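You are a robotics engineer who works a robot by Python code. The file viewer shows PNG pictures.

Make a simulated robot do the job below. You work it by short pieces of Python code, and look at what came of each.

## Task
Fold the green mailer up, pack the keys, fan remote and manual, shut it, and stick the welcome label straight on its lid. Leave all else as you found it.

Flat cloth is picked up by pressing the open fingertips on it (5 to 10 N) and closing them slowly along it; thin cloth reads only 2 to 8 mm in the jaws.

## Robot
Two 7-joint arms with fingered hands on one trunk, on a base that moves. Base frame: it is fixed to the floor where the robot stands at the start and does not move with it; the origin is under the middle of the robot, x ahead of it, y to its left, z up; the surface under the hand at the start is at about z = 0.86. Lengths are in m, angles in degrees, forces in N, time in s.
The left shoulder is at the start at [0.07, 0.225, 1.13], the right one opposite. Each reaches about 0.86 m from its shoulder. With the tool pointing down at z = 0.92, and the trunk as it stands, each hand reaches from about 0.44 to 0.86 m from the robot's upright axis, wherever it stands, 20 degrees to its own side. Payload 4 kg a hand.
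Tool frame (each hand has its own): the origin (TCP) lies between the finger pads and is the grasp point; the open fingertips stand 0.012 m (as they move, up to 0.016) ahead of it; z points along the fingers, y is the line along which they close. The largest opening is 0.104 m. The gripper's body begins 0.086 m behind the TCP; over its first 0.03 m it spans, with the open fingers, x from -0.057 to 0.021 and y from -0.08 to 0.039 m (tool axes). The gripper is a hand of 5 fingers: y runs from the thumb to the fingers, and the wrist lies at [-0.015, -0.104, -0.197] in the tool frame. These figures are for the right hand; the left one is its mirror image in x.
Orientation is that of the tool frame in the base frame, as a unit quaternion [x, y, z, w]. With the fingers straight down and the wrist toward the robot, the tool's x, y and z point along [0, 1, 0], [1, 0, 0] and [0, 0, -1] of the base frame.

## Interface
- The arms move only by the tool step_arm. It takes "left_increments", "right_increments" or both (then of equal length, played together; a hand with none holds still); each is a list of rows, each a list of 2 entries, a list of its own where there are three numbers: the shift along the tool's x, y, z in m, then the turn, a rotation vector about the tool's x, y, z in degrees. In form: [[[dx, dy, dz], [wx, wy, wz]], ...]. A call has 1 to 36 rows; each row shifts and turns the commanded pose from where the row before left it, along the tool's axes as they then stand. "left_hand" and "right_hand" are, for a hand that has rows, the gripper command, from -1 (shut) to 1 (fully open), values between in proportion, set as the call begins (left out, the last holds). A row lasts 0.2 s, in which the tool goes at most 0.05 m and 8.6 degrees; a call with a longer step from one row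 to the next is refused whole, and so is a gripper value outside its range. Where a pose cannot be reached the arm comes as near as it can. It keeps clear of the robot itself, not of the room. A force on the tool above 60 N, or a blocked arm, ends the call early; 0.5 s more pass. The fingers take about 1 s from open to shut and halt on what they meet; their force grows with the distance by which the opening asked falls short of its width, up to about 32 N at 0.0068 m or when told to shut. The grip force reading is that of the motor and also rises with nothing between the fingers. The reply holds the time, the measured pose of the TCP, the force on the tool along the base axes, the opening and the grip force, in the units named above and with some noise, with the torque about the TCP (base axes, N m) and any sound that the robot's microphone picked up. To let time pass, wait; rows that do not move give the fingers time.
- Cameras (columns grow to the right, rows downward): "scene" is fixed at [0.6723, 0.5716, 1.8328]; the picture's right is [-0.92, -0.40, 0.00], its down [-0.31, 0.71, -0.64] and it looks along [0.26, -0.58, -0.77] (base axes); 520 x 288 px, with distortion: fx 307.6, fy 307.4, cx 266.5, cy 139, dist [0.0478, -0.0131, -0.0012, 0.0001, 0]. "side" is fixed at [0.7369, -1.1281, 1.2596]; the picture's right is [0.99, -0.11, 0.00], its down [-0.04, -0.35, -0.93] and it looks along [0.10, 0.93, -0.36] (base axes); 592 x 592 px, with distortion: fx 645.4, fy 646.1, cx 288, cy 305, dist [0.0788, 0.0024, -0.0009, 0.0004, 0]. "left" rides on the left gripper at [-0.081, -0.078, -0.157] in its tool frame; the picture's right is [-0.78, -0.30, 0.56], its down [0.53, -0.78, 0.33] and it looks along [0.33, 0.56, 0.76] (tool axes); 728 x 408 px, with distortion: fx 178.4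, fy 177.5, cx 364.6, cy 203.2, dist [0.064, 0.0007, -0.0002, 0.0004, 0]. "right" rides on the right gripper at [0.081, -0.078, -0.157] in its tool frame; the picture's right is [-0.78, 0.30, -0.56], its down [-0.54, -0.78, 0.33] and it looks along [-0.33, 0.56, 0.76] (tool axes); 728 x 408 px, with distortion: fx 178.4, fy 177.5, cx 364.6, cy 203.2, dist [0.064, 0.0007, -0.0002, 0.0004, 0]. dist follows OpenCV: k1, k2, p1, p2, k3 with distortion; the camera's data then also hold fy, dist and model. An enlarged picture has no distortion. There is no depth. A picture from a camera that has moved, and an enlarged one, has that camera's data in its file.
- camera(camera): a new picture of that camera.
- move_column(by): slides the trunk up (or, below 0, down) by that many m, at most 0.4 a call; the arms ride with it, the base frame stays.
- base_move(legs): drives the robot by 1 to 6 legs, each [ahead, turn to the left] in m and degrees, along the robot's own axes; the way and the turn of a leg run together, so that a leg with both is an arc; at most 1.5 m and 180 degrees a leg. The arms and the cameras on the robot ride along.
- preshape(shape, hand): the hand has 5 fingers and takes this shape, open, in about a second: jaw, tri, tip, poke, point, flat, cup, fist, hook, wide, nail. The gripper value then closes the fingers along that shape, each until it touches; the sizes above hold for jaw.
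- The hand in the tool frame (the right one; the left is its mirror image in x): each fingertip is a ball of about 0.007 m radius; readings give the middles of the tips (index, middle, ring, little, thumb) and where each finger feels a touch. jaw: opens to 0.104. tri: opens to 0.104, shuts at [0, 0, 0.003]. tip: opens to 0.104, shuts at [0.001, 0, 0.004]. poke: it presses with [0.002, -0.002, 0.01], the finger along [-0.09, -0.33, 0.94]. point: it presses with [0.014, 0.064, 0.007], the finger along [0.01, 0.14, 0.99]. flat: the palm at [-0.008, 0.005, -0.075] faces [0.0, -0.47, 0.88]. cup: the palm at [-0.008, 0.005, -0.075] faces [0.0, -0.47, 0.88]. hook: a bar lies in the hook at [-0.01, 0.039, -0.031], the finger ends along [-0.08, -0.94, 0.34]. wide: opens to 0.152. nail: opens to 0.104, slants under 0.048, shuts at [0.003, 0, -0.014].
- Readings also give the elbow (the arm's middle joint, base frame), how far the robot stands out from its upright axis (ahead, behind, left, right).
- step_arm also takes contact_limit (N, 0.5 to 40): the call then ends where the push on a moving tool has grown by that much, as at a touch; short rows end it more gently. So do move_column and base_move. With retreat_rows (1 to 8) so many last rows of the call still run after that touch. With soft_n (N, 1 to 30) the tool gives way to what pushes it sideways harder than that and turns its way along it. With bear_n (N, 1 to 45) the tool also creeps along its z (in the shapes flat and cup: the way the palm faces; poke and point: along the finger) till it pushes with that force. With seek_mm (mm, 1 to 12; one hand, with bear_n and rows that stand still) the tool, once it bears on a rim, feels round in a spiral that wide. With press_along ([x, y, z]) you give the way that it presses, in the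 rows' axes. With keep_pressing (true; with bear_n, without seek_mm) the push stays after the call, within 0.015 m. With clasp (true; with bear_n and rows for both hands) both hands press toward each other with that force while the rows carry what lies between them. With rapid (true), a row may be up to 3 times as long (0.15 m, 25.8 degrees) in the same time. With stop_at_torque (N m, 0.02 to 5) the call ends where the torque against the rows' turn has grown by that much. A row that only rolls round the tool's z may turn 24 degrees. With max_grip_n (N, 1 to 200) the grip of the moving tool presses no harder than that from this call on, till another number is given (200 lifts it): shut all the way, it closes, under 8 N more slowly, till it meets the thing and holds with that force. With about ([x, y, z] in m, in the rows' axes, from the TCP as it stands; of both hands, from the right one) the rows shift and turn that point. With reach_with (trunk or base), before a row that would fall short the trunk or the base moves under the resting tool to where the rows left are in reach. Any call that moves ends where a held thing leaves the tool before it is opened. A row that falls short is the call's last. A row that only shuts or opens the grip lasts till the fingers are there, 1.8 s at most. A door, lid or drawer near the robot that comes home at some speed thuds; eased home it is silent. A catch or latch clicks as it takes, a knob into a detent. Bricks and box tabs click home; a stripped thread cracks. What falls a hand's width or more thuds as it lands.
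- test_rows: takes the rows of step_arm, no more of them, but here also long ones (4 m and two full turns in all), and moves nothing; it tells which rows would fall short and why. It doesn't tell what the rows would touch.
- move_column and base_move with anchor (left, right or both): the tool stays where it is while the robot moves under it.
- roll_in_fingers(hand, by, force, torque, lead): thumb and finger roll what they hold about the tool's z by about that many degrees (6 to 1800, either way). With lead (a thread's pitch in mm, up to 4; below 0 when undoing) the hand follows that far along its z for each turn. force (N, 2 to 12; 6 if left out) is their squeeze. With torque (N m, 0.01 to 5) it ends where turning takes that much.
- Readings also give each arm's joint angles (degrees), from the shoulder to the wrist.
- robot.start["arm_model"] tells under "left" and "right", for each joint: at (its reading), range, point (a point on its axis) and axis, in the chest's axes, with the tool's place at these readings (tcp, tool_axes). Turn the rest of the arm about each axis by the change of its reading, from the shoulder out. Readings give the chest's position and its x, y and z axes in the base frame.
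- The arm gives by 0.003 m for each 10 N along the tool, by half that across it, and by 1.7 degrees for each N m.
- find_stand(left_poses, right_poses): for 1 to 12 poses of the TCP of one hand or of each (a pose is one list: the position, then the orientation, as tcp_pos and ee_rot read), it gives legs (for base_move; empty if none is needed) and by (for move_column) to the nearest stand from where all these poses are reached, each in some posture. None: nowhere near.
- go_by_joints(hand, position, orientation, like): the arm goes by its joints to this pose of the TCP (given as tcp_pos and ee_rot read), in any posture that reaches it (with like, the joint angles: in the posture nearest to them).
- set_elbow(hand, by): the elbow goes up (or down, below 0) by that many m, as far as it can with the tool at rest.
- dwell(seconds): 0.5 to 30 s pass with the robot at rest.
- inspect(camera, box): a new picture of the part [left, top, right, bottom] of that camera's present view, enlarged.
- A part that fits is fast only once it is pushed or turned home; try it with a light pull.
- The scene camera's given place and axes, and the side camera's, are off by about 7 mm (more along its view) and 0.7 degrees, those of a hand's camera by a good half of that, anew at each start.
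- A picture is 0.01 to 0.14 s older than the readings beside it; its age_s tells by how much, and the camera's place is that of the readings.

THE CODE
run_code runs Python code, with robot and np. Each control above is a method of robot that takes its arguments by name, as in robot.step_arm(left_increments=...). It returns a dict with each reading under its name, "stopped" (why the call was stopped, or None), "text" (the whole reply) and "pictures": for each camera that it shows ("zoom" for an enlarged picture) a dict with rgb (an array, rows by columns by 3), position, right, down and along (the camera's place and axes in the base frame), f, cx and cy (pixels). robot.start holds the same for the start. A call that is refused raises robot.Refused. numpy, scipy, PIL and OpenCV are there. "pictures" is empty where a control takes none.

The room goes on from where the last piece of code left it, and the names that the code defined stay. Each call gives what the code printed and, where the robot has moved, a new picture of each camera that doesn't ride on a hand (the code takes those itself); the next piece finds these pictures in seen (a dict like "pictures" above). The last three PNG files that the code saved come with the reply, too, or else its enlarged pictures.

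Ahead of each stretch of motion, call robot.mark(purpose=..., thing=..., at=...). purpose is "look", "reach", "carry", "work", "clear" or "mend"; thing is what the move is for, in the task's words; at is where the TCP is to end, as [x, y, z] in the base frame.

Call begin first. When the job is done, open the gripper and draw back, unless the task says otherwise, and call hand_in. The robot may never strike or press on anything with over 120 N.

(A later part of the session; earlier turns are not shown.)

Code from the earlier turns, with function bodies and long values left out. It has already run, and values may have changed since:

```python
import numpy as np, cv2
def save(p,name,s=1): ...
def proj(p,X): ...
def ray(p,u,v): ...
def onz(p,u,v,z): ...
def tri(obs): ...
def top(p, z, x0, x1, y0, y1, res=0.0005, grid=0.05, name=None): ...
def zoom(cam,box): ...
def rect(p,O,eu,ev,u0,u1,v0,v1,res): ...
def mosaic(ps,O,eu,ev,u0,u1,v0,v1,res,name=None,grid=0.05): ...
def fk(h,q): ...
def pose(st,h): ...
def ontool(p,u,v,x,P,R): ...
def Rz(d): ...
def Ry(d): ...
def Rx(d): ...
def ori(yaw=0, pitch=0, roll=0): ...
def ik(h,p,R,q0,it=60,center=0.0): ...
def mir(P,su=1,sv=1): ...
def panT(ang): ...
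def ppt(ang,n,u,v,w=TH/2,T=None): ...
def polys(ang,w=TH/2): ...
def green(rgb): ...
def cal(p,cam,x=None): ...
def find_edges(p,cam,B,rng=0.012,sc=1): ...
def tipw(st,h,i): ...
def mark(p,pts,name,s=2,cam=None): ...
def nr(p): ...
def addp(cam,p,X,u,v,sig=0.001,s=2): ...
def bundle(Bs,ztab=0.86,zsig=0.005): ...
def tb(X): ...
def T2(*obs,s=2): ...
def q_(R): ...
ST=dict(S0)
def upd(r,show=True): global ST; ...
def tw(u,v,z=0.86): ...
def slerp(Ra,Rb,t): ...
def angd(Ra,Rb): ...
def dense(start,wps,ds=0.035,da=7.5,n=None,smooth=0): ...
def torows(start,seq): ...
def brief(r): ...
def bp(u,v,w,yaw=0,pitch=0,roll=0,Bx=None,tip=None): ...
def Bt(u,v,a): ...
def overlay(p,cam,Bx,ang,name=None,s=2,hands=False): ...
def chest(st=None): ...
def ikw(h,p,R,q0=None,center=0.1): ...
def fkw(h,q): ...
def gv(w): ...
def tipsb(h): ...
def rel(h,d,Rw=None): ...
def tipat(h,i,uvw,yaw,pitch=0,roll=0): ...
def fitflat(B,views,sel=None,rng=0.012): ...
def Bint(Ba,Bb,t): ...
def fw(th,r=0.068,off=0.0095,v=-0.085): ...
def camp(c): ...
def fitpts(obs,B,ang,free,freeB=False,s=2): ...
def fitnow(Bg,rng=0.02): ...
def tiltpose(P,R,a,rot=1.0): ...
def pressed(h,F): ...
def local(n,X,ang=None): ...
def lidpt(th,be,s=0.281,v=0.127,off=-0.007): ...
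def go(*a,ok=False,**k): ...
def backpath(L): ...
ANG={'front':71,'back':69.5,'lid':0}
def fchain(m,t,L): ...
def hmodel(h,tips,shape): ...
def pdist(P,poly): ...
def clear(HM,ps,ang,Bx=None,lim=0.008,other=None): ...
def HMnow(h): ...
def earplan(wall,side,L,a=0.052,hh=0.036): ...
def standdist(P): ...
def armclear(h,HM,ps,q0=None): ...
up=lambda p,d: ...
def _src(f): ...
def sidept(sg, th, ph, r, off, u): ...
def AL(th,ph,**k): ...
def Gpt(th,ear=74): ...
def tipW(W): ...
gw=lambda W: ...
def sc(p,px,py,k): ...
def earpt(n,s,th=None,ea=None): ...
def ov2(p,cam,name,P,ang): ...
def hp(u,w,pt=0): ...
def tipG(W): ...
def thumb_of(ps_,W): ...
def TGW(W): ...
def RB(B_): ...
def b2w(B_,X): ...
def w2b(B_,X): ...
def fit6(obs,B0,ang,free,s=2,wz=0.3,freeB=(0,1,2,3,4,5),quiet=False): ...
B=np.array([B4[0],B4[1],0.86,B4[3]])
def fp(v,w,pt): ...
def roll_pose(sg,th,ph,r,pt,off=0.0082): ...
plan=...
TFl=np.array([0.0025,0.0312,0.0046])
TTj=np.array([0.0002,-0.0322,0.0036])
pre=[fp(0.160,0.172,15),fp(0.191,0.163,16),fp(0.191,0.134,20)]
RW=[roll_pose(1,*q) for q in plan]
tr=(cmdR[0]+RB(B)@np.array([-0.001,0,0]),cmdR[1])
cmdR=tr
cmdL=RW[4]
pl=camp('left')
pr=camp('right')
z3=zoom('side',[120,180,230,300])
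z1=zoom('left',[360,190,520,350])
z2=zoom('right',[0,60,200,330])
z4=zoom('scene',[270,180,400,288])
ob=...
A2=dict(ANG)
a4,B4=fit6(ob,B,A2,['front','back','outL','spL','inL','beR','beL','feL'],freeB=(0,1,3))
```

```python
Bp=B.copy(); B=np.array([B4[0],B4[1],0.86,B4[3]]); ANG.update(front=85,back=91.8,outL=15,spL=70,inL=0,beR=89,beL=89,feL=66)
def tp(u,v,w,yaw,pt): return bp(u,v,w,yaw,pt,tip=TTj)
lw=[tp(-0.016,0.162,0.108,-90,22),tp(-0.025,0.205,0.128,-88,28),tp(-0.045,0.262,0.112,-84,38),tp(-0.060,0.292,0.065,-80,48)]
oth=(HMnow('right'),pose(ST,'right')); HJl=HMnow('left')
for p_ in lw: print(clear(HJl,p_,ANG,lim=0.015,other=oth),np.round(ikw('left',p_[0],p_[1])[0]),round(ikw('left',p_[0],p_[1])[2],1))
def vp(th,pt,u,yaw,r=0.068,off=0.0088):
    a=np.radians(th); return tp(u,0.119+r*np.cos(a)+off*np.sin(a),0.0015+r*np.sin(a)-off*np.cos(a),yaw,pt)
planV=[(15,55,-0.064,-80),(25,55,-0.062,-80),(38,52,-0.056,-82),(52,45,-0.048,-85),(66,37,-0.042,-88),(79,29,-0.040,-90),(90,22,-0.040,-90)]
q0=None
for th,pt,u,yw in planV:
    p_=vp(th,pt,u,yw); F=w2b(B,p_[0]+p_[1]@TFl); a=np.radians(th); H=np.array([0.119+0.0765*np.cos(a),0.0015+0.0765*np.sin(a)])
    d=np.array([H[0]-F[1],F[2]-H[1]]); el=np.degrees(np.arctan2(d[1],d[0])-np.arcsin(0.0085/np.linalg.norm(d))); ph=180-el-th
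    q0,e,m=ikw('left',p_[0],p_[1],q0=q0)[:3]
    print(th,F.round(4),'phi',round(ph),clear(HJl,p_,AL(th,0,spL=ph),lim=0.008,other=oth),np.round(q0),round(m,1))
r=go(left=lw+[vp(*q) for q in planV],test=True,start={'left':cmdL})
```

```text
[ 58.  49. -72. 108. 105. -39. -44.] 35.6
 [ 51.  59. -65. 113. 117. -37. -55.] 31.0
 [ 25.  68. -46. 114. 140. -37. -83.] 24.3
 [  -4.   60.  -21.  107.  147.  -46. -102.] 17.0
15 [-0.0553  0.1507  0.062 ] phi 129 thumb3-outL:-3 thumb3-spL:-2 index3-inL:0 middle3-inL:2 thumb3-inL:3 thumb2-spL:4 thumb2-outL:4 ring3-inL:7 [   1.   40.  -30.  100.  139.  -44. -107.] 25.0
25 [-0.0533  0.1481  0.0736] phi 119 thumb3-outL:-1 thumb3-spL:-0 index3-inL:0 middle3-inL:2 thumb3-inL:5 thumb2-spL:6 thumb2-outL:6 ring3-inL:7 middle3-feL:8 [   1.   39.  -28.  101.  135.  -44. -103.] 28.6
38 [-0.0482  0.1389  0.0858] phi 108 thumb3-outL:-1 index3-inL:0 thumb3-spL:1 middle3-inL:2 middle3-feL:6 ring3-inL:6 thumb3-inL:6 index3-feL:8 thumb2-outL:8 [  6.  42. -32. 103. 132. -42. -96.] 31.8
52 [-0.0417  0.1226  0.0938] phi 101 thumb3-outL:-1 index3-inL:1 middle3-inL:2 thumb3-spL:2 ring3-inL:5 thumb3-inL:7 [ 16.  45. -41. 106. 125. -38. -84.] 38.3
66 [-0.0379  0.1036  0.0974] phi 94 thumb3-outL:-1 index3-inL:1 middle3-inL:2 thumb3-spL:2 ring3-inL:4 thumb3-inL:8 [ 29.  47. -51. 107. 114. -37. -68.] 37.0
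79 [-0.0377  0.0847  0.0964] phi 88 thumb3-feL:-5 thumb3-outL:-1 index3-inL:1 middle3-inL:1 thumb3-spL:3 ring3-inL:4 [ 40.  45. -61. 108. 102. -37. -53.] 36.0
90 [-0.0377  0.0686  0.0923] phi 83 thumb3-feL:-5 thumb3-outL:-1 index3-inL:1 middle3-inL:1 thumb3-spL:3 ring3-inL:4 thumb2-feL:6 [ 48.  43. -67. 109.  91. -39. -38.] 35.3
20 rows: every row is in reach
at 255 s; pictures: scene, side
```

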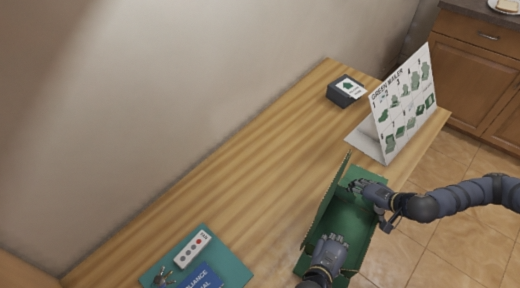

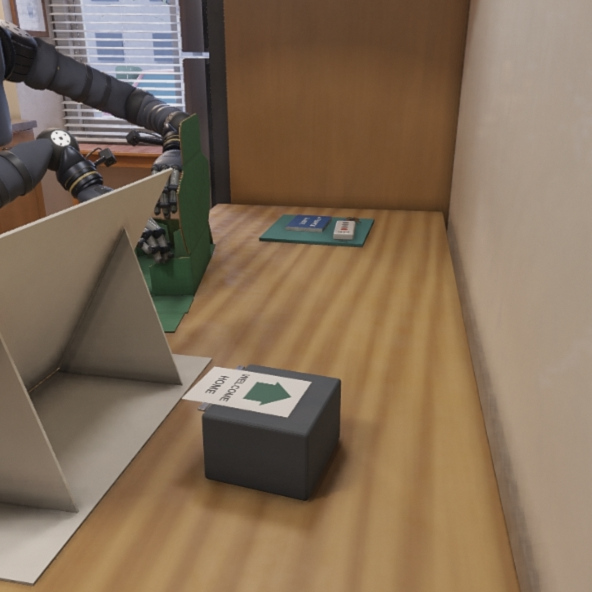

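```python
robot.mark(purpose='mend',thing='left side wall of the green mailer',at=[float(x) for x in lw[-1][0]])
r=go(left=lw,ds=0.02,da=5,start={'left':cmdL}); cmdL=lw[-1]
pl=camp('left'); overlay(pl,'left',B,ANG,'ol.png')
pr=camp('right'); overlay(pr,'right',B,ANG,'or.png')
z4=zoom('scene',[260,180,400,288]); overlay(z4,'scene',B,ANG,'z4.png')
```

```text
t=257.7 stopped=None
   right_touch: [[0.0032, 0.0785, -0.0007], -, -, -, [0.0002, -0.0593, -0.023]]
   left joints allow a turn about the tool's z of: [140.0, -80.0]
   left jaw box [-0.0585  0.2715  0.0935] F [-1.  -0.4 -0.8] w 0.0481 g 0.0 q [   0   64  -29  108  156  -42 -108]
   right wide box [-0.0302 -0.0846  0.0611] F [-0.3 -2.4  9.1] w 0.1314 g 0.1 q [ 27  38 -50 126   4 -95  70]
at 258 s; pictures: scene, side, ol.png, or.png, z4.png
```

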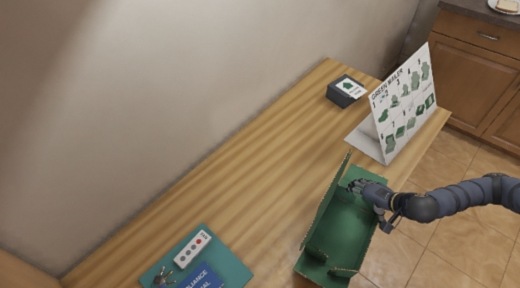

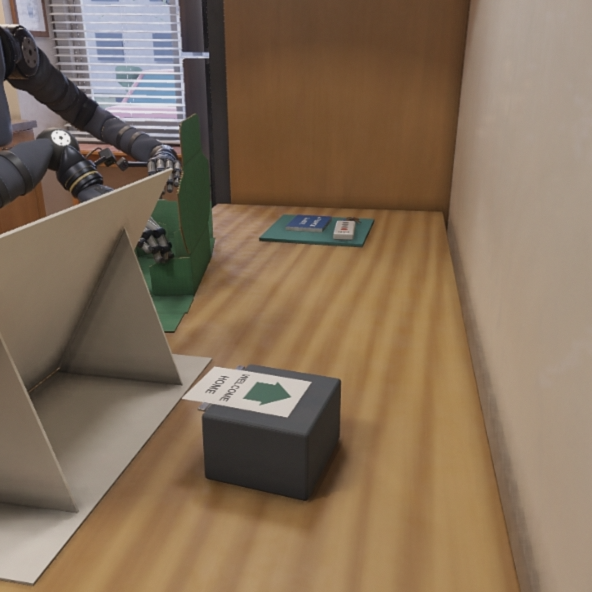

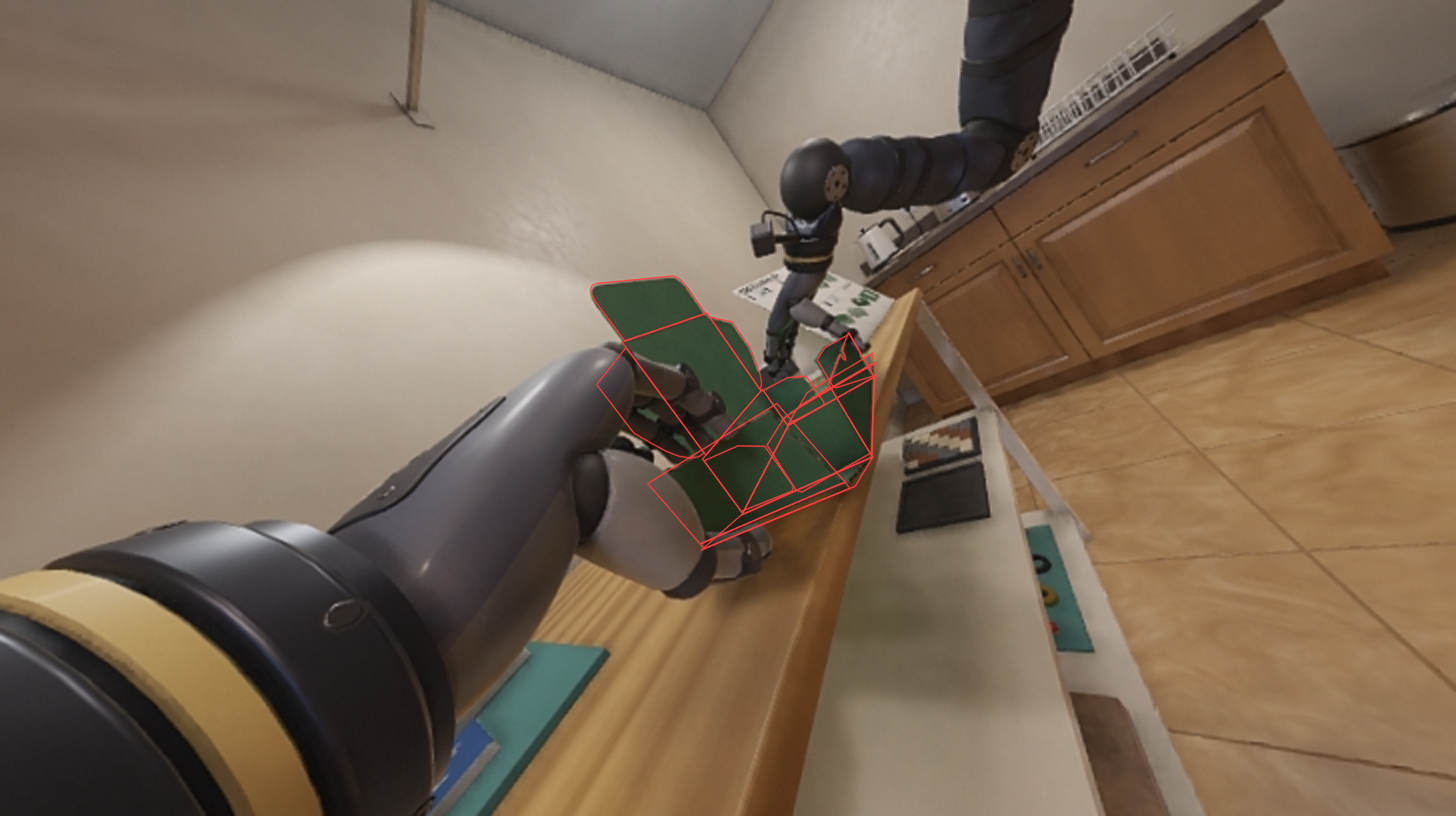

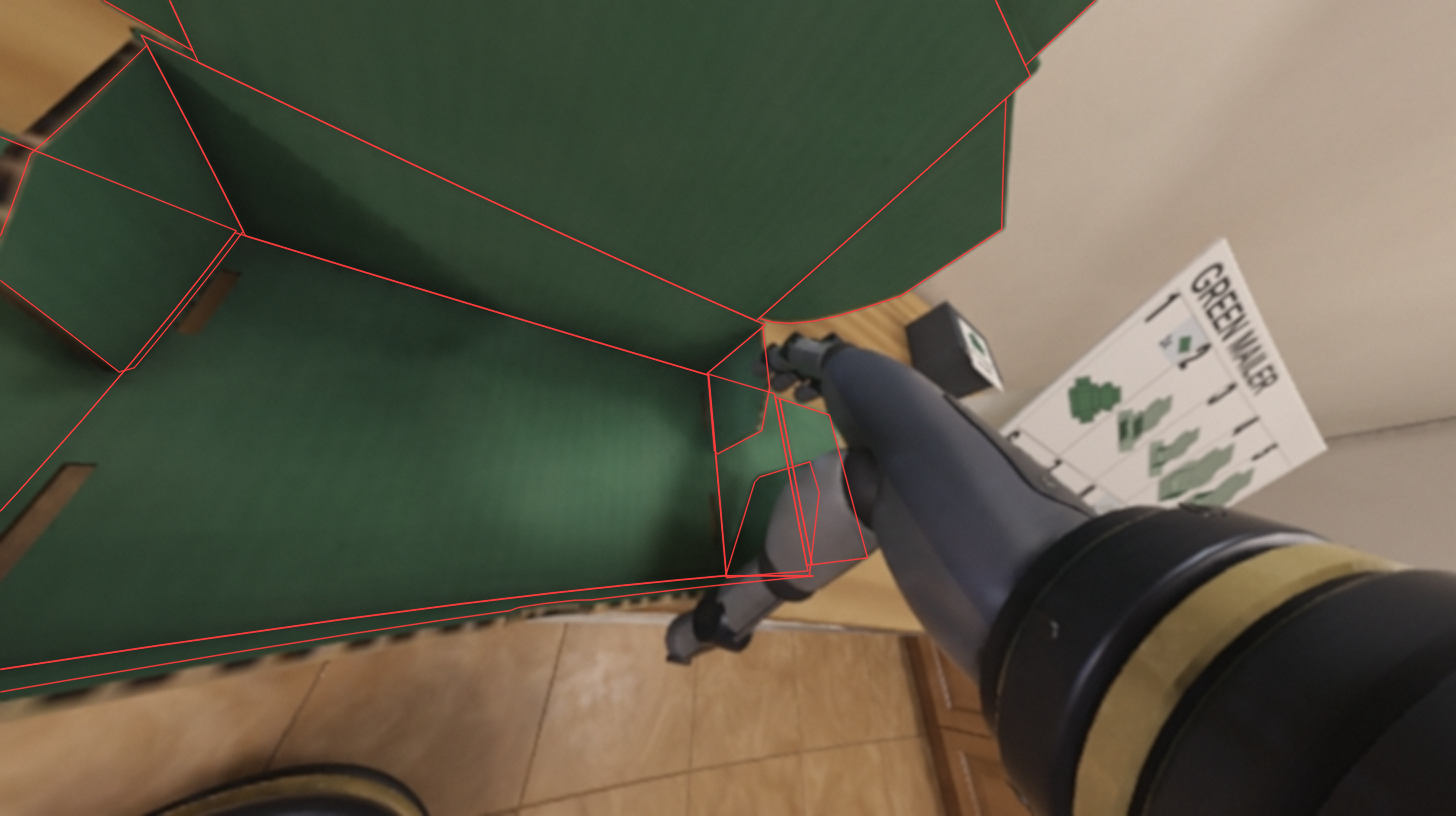

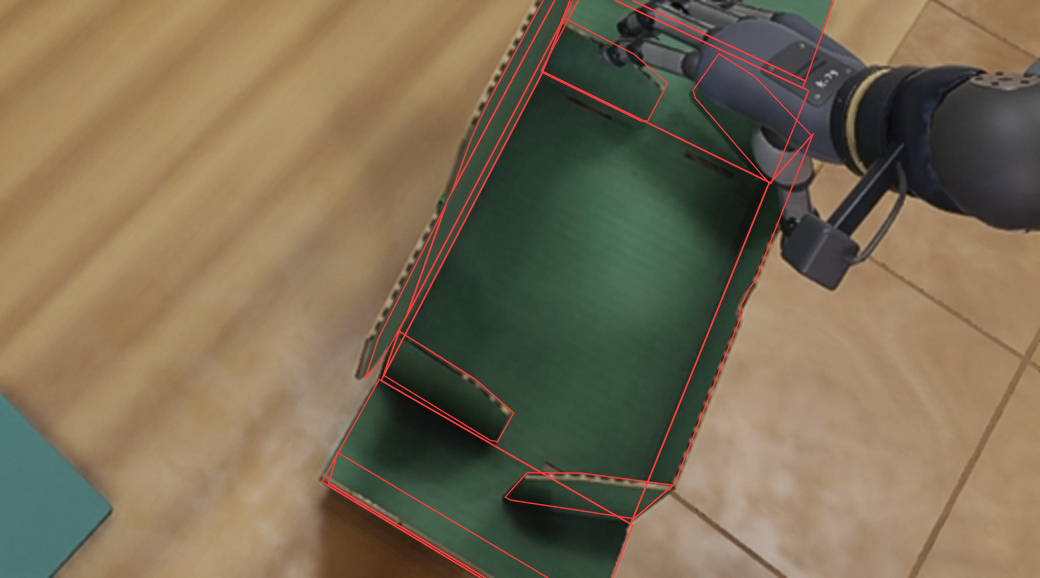

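```python
ap=[tp(-0.064,0.262,0.028,-80,54),tp(-0.065,0.240,0.012,-80,55)]
V=[vp(*q) for q in planV]
robot.mark(purpose='work',thing='left side wall of the green mailer',at=[float(x) for x in V[2][0]])
r=go(left=ap,ds=0.014,start={'left':cmdL}); cmdL=ap[-1]
w_=[tp(-0.065,0.205,0.0085,-80,55),vp(14,55,-0.064,-80,r=0.069),V[1],V[2]]
r=go(left=w_,ds=0.006,still=2,start={'left':cmdL},contact_limit=5.5,ok=True); cmdL=w_[-1]
print(tipsb('left')[[0,1,4]])
A2=AL(38,0,spL=108,feL=80)
pl=camp('left'); overlay(pl,'left',B,A2,'ol.png')
pr=camp('right'); overlay(pr,'right',B,A2,'or.png')
z4=zoom('scene',[260,180,400,288]); overlay(z4,'scene',B,A2,'z4.png')
```

```text
t=259.4 stopped=None
   left_touch: [[-0.0092, 0.0318, 0.0126], -, -, -, -]
   right_touch: [[0.0028, 0.0794, -0.0025], -, -, -, [0.001, -0.0598, -0.0226]]
   left joints allow a turn about the tool's z of: [130.0, -90.0]
   left jaw box [-0.0616  0.2224  0.0417] F [1.  0.7 0.5] w 0.0479 g 0.0 q [  -4   43  -22   99  140  -51 -107]
   right wide box [-0.0295 -0.0853  0.0608] F [ 0.1 -1.4  8. ] w 0.1301 g 0.0 q [ 27  38 -50 126   4 -95  70]
t=261.9 stopped=stopped in row 9 (left hand): the force on the tool changed by as much as was asked; the commanded pose now lies on the row's line, as far along as the tool got
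   left_touch: [[-0.0105, 0.035, 0.0117], [0.007, 0.0295, 0.0121], -, -, -]
   right_touch: [[0.0018, 0.0791, -0.002], [-0.0065, 0.0692, -0.0018], -, -, [0.0012, -0.0571, -0.0222]]
   left joints allow a turn about the tool's z of: [140.0, -90.0]
   stopped in row 9 (left hand): the force on the tool changed by as much as was asked; the commanded pose now lies on the row's line, as far along as the tool got
   left jaw box [-0.0624  0.1835  0.0402] F [-0.7  2.5  3.8] w 0.0494 g 0.0 q [  -2   39  -25  100  136  -47 -104]
   right wide box [-0.0304 -0.0834  0.059 ] F [-0.3  0.4  2.7] w 0.129 g 0.9 q [ 27  38 -50 126   4 -95  69]
[[-0.0651  0.1593  0.0637]
 [-0.0484  0.1638  0.0642]
 [-0.0649  0.1992  0.0121]]
at 262 s; pictures: scene, side, ol.png, or.png, z4.png
```

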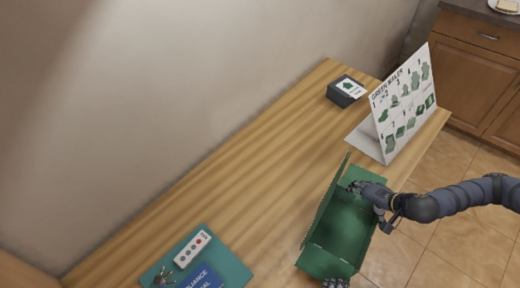

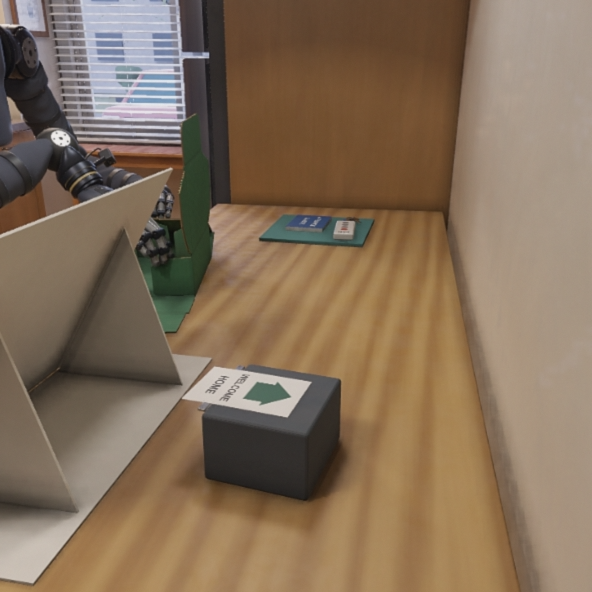

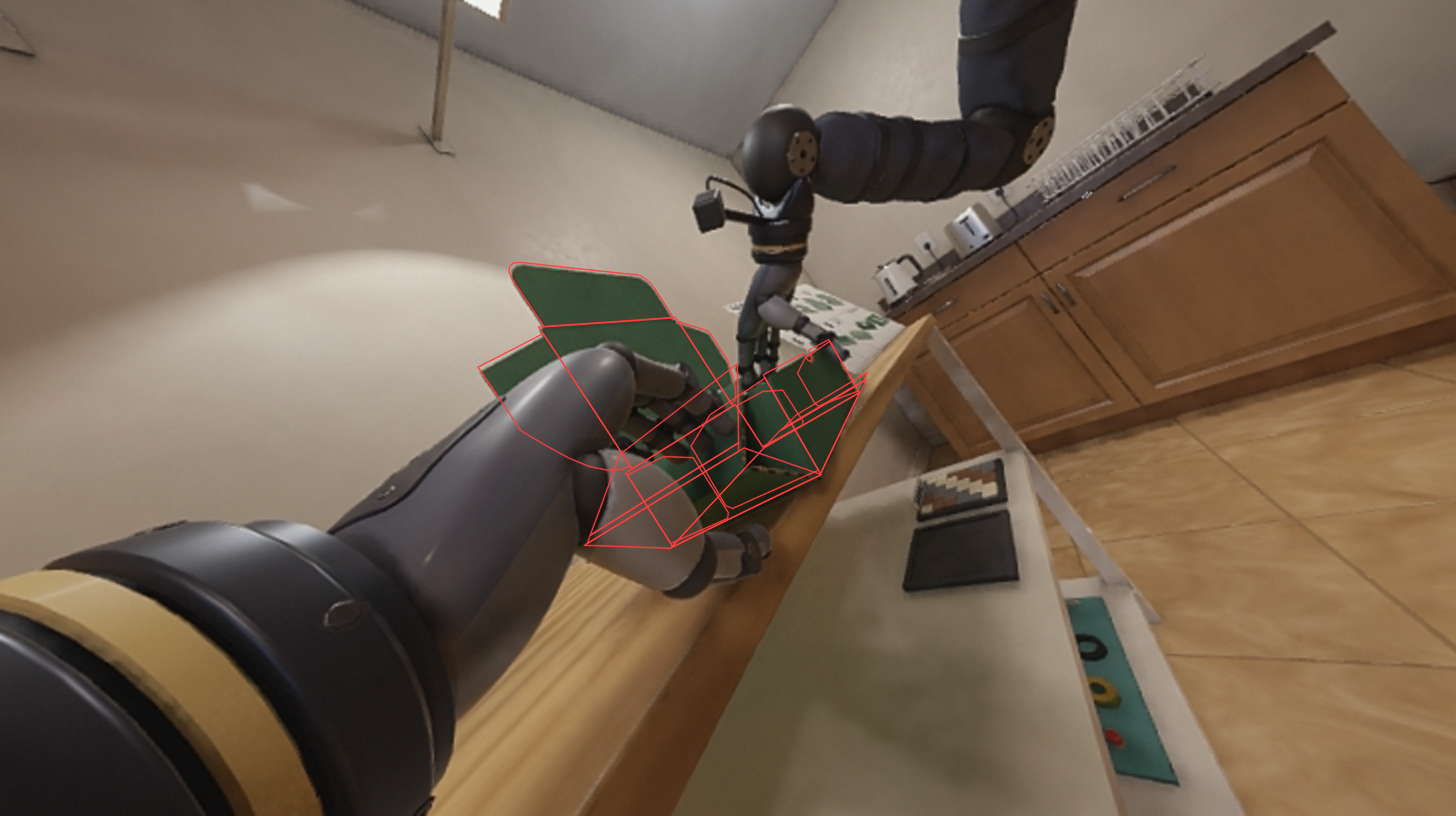

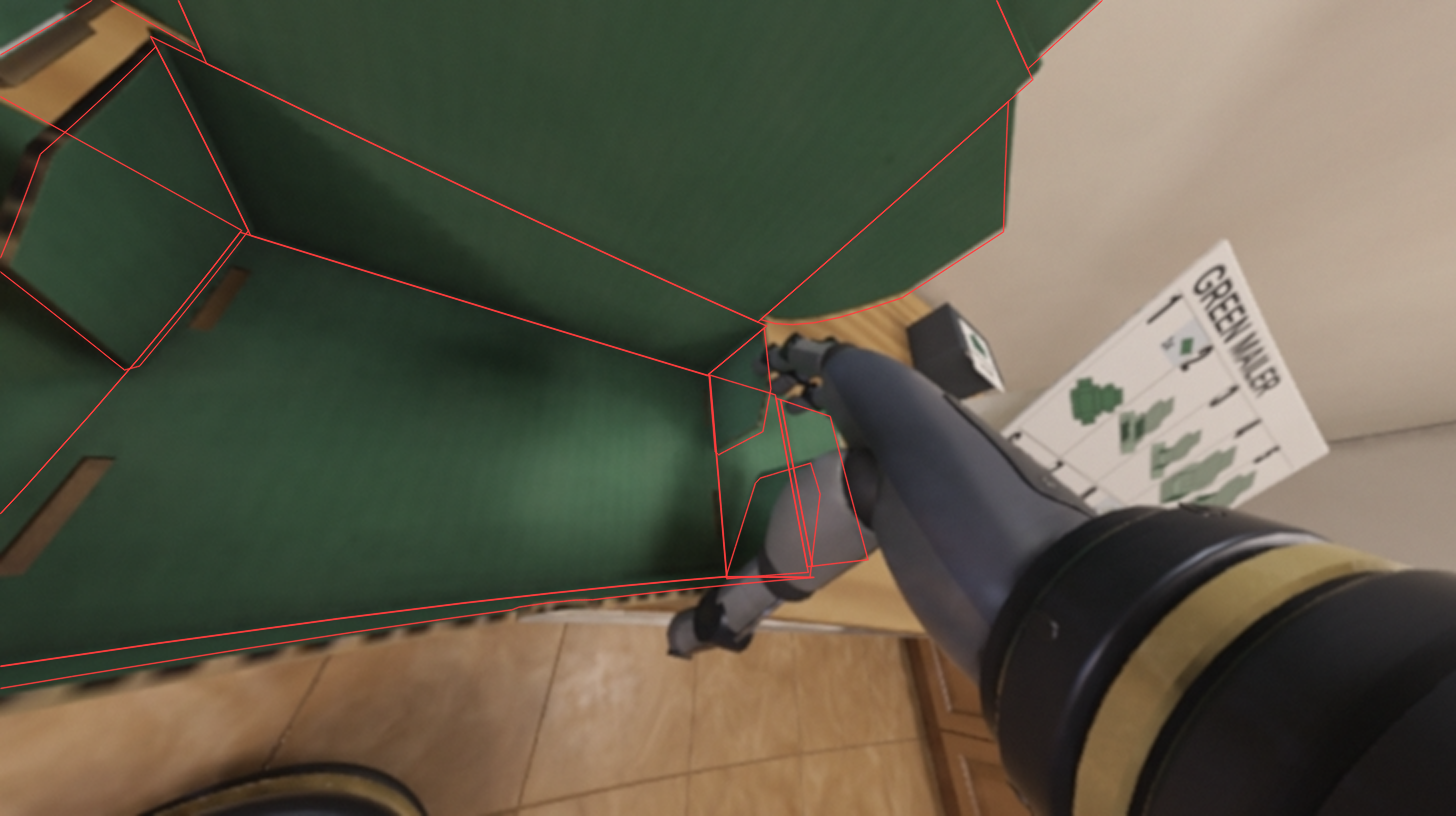

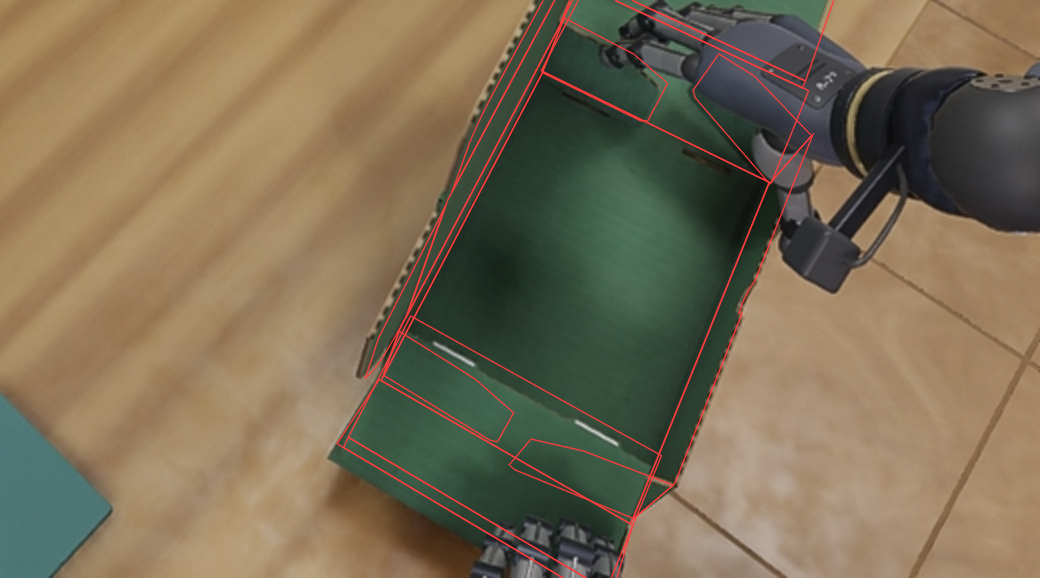

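```python
print(ST['right_fingertips'],tipsb('right')[[0,1,4]])
w_=[vp(30,55,-0.061,-80),V[2],V[3]]
r=go(left=w_,ds=0.007,still=2,contact_limit=4.5,ok=True,start={'left':pressed('left',3)}); cmdL=w_[-1]
print(tipsb('left')[[0,1,4]],tipsb('right')[[0,1,4]])
A2=AL(52,0,spL=101,feL=85)
pl=camp('left'); overlay(pl,'left',B,A2,'ol.png')
pr=camp('right'); overlay(pr,'right',B,A2,'or.png')
zb=zoom('right',[355,150,425,220]); save(zb,'zb.png')
```

```text
[[0.0057, 0.0732, -0.0063], [-0.012, 0.0705, -0.0037], [-0.0269, 0.0661, -0.0034], [-0.043, 0.0631, -0.0227], [0.0001, -0.0718, -0.0056]] [[ 0.0378 -0.1069  0.074 ]
 [ 0.0285 -0.1222  0.071 ]
 [-0.0964 -0.0546  0.056 ]]
t=265.4 stopped=None
   left_mean force: [0.09, 0.77, 0.72]
   left_touch: [[-0.0094, 0.0329, 0.0128], -, -, -, -]
   right_mean force: [-0.21, 0.16, 0.24]
   left joints allow a turn about the tool's z of: [160.0, -30.0]
   left jaw box [-0.0455  0.1488  0.0759] F [0.1 0.7 0.4] w 0.0483 g 0.1 q [ 15  45 -40 106 124 -38 -83]
   right wide box [-0.0299 -0.0844  0.0576] F [ 0.4  0.6 -0.2] w 0.1321 g 0.0 q [ 27  38 -50 125   4 -95  69]
[[-0.0492  0.1235  0.0953]
 [-0.0324  0.1252  0.0956]
 [-0.0473  0.1693  0.0511]] [[ 0.0378 -0.1076  0.0715]
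 [ 0.0311 -0.1235  0.0715]
 [-0.0977 -0.0542  0.0567]]
at 265 s; pictures: scene, side, ol.png, or.png, zb.png
```

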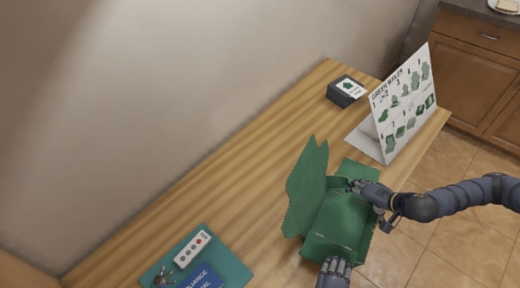

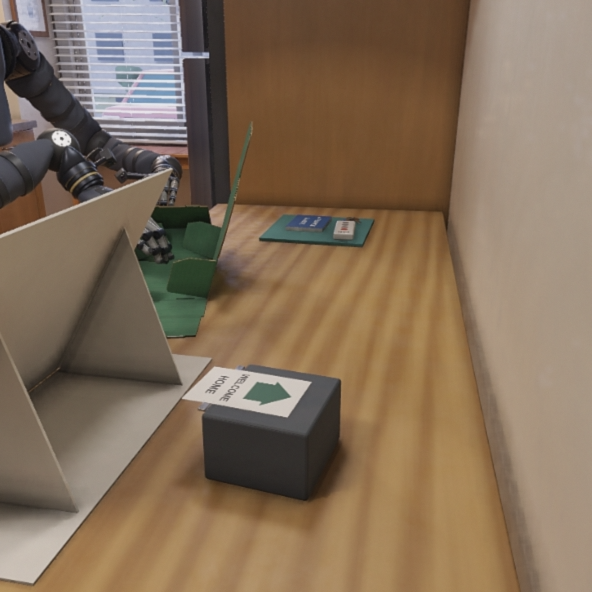

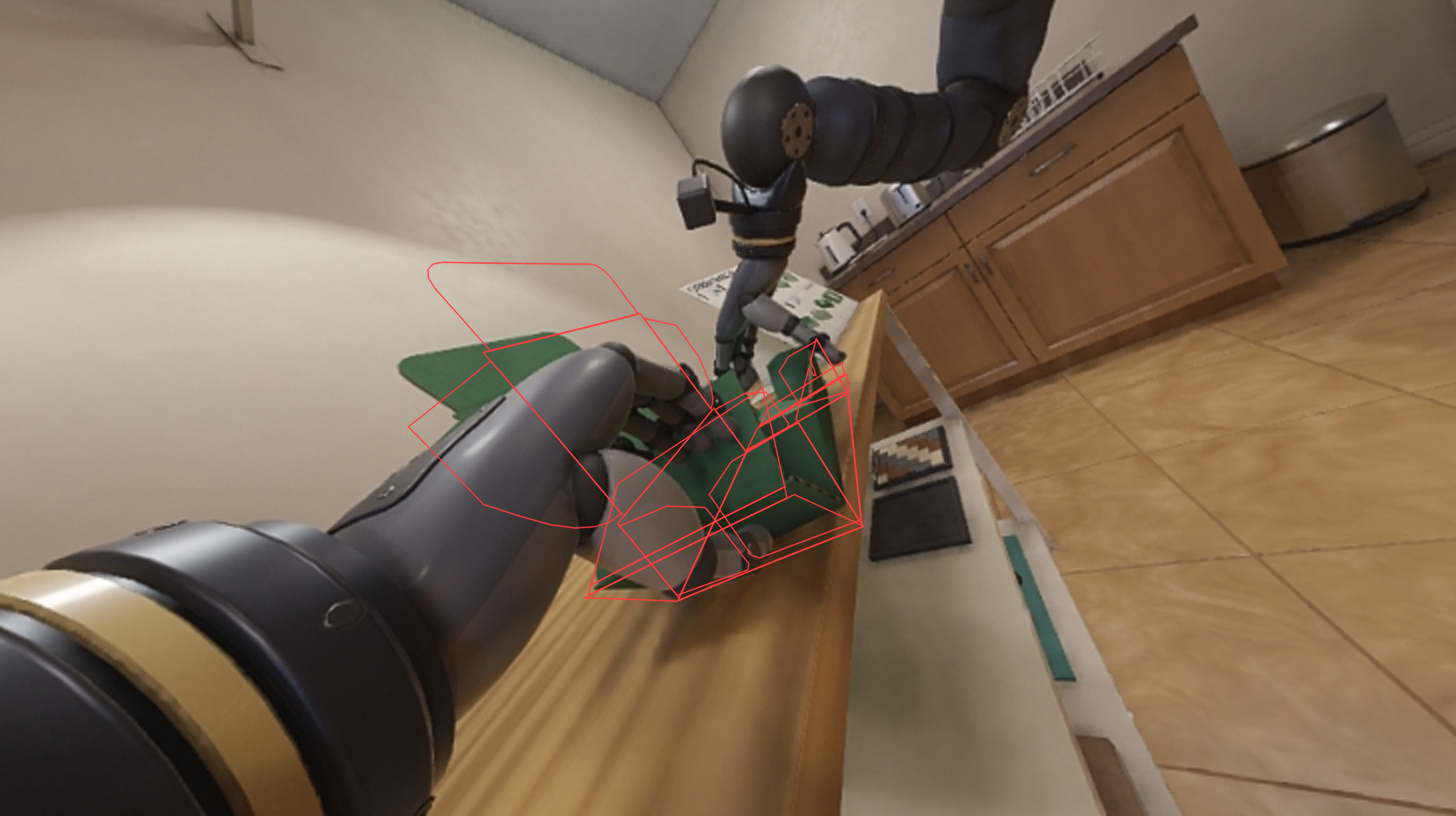

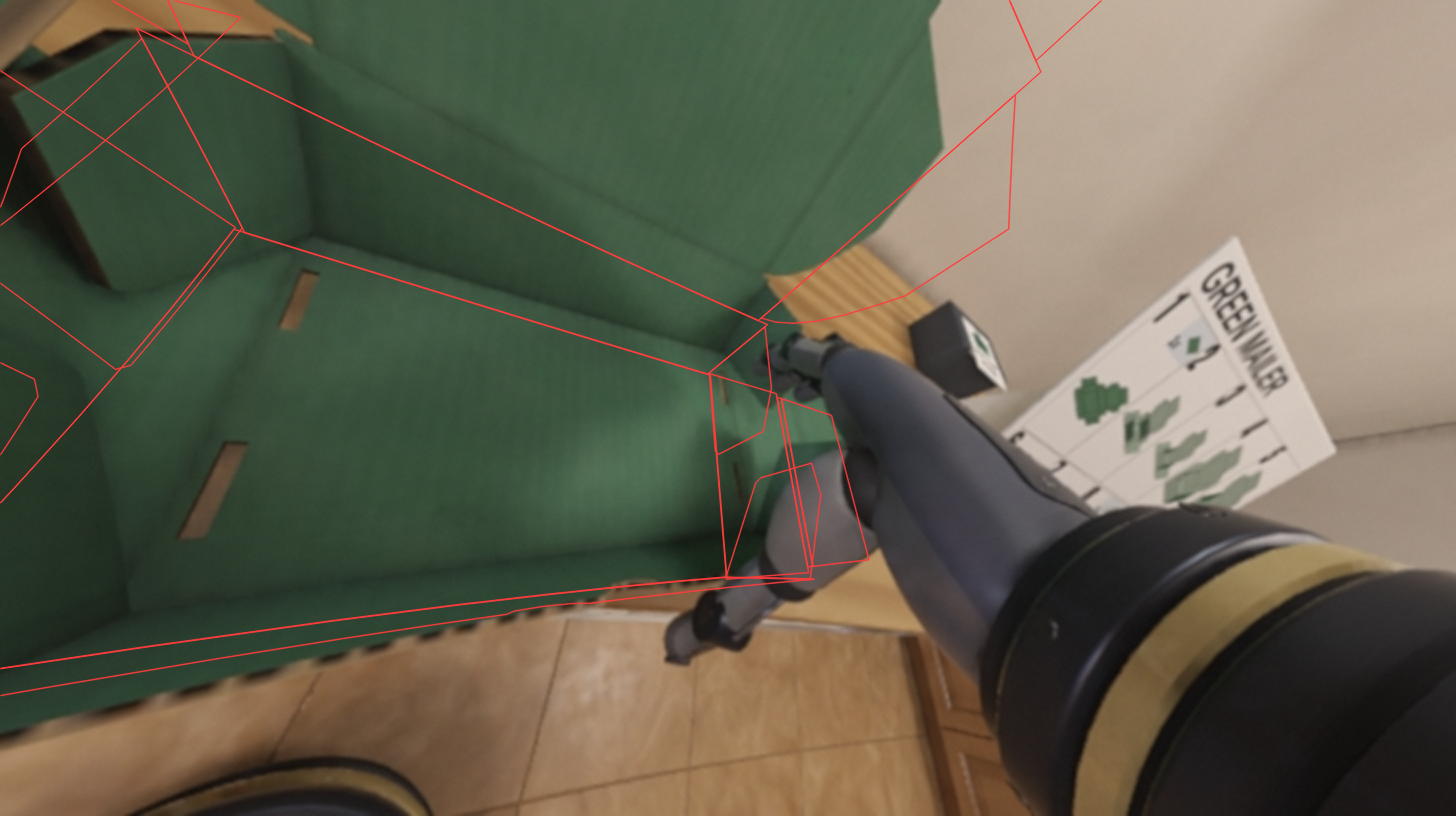

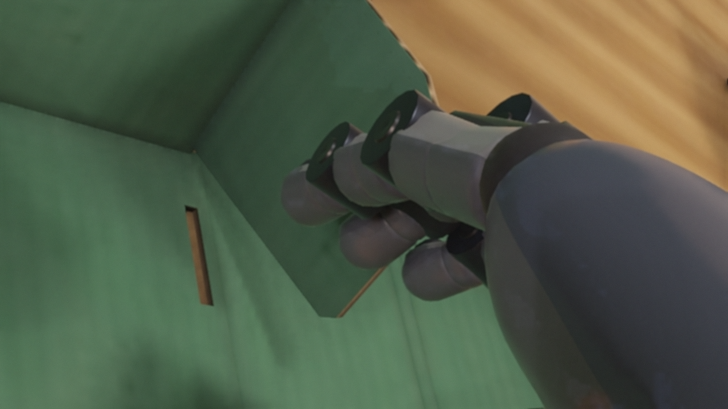

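```python
z3=zoom('side',[130,190,270,345]); save(z3,'z3.png',2)
z4=zoom('scene',[270,130,410,288]); save(z4,'z4.png',2)
z1=zoom('left',[340,150,440,310]); save(z1,'z1.png',2)
```

```text
at 265 s; pictures: z3.png, z4.png, z1.png
```

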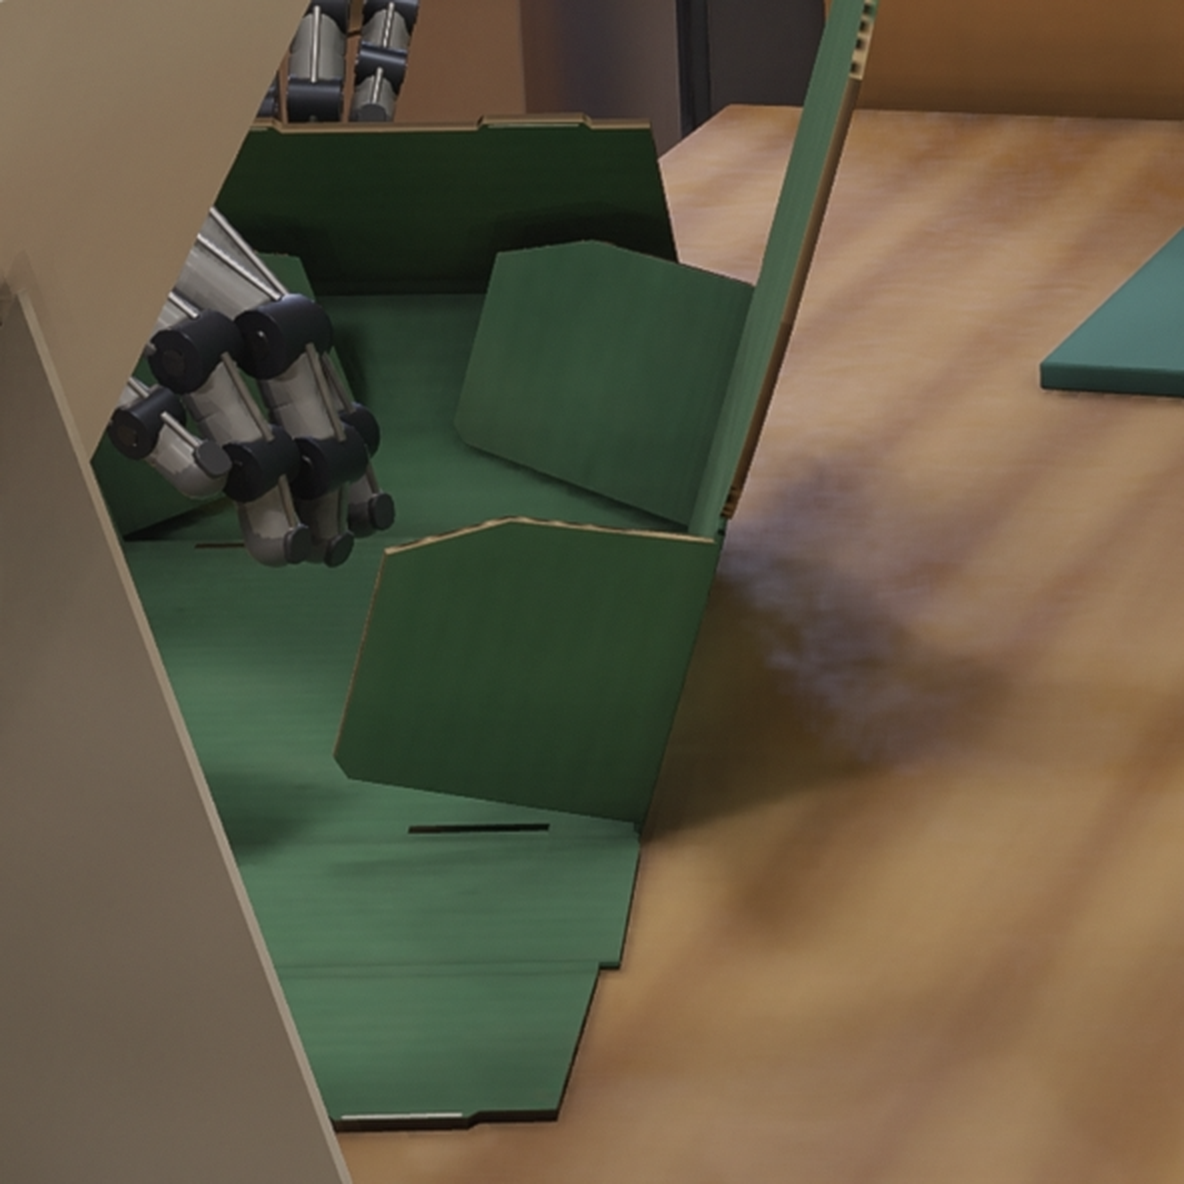

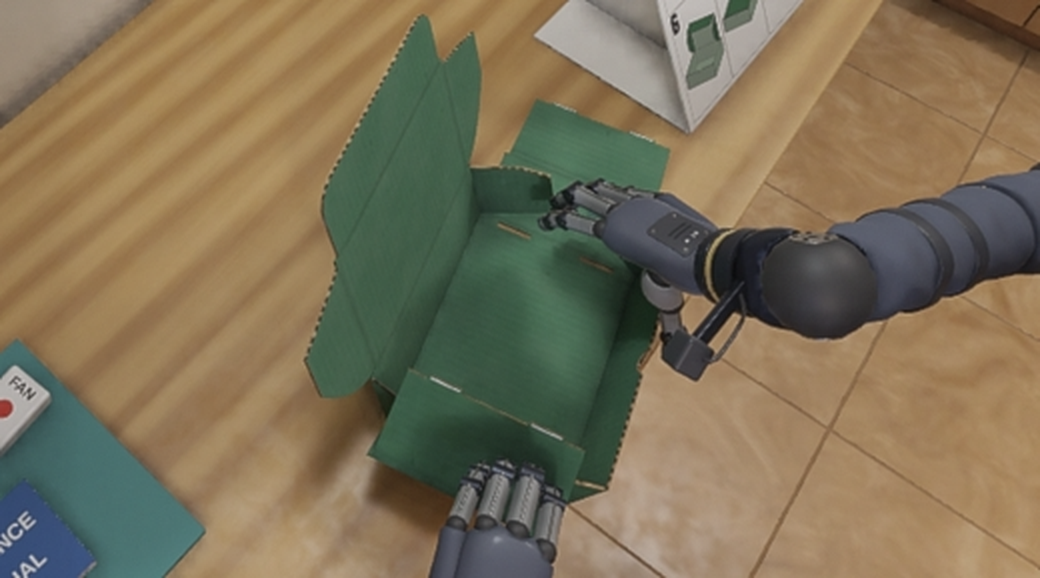

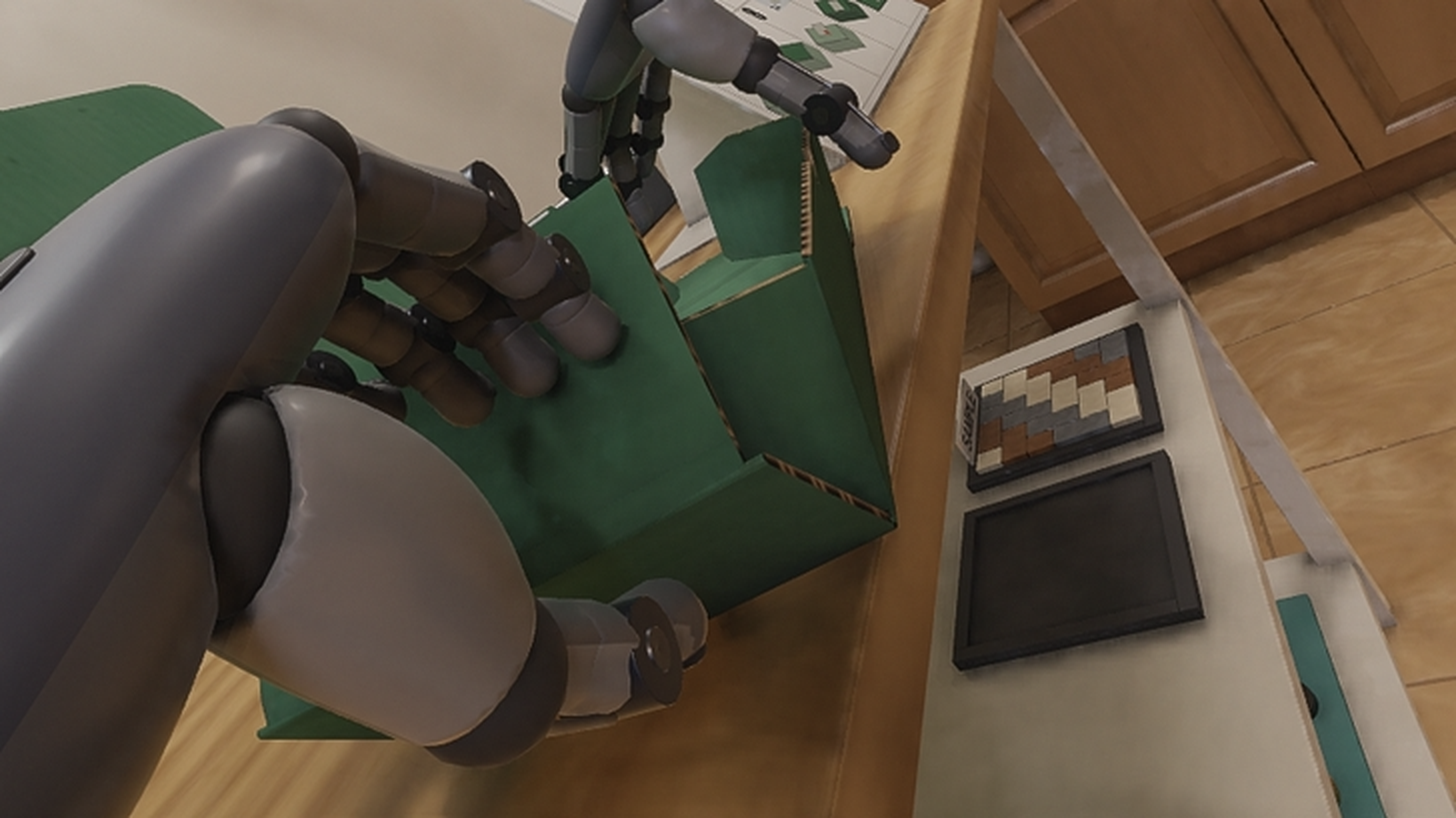

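```python
ob=[('right',pr,(299,300),'floor',0.041,0.1128,0.003),('right',pr,(314,237),'floor',0.0753,0.115,0.003),('right',pr,(213,490),'floor',-0.041,0.1128,0.003),
('right',zb,(2*199,2*256),'floor',0.041,-0.1128,0.003),('right',pr,(739,484),'floor',-0.041,-0.1128,0.003),('right',zb,(2*339,2*316),'beR',0.0835,-0.1888,0.0015),('right',pr,(943,147),'duR',0.2725,-0.1743,0.0015),
('right',pr,(108,288),'beL',0.0835,0.1888,0.0015),
('left',z1,(806,264),'front',-0.152,0.1165,0.0015),('left',z1,(894,526),'outL',-0.078,0.119,0.0),('left',z1,(763,454),'outL',-0.078,0.1955,0.0),('left',z1,(610,177),'inL',-0.0712,0.275,0.0),('left',z1,(259,737),'outL',0.078,0.1955,0.0),('left',z1,(803,118),'front',-0.152,-0.1165,0.0015),
('side',z3,(610,965),'outR',0.078,-0.1955,0.0015),('side',z3,(558,1115),'inR',0.0712,-0.275,0.0015),('side',z3,(479,828),'floor',0.041,-0.1128,0.003),('side',z3,(513,519),'beR',0.1465,-0.1635,0.0015),('side',z3,(386,551),'beR',0.1335,-0.1888,0.0015),('side',z3,(712,540),'beR',0.1495,-0.1165,0.0015),
('side',z3,(498,254),'beL',0.1335,0.1888,0.0015),('side',z3,(649,126),'inL',0.0712,0.275,0.0015),('side',z3,(300,257),'feL',-0.1335,0.1888,0.0015),('side',z3,(123,540),'floor',-0.0753,0.117,0.003)]
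A2=dict(ANG); A2.update(outL=40,spL=95,inL=0,beL=75,feL=72,beR=75,front=76,back=74)
a4,B4=fit6(ob,B,A2,['front','back','outL','spL','inL','beR','beL','feL'],freeB=(0,1,3))
overlay(z1,'left',B4,a4,'z1.png'); overlay(z3,'side',B4,a4,'z3.png')
print(tb(B4[:3]), tb(b2w(B4,(0.0712,-0.278,0))),tb(b2w(B4,(-0.0712,-0.278,0))))
print([w2b(B4,b2w(B,t)).round(4) for t in tipsb('left')],[w2b(B4,b2w(B,t)).round(4) for t in tipsb('right')])
```

```text
{'front': 75.5, 'back': 73.0, 'outL': 48.9, 'spL': 133.4, 'inL': -52.2, 'beR': 72.7, 'beL': 73.0, 'feL': 64.8} [ 0.6402  0.0687  0.86   -3.113   0.      0.    ] res mm [0.6 1.1 1.  0.6 0.8 1.3 2.6 0.7 2.4 2.7 0.8 0.9 0.7 6.1 1.9 0.4 0.7 0.1 0.8 1.2 0.8 0.7 0.  1.1 0. ]
[0.5965 0.2425 0.86  ] [ 0.7279 -0.0126  0.86  ] [ 0.5891 -0.0444  0.86  ]
[array([-0.0554,  0.1485,  0.0953]), array([-0.0386,  0.1489,  0.0956]), array([-0.0222,  0.1518,  0.0978]), array([-0.0075,  0.1593,  0.1093]), array([-0.0504,  0.194 ,  0.0511])] [array([ 0.0152, -0.0881,  0.0715]), array([ 0.0074, -0.1036,  0.0715]), array([ 0.0018, -0.1185,  0.0745]), array([-0.0128, -0.1277,  0.0933]), array([-0.1163, -0.0254,  0.0567])]
at 265 s; pictures: z1.png, z3.png
```

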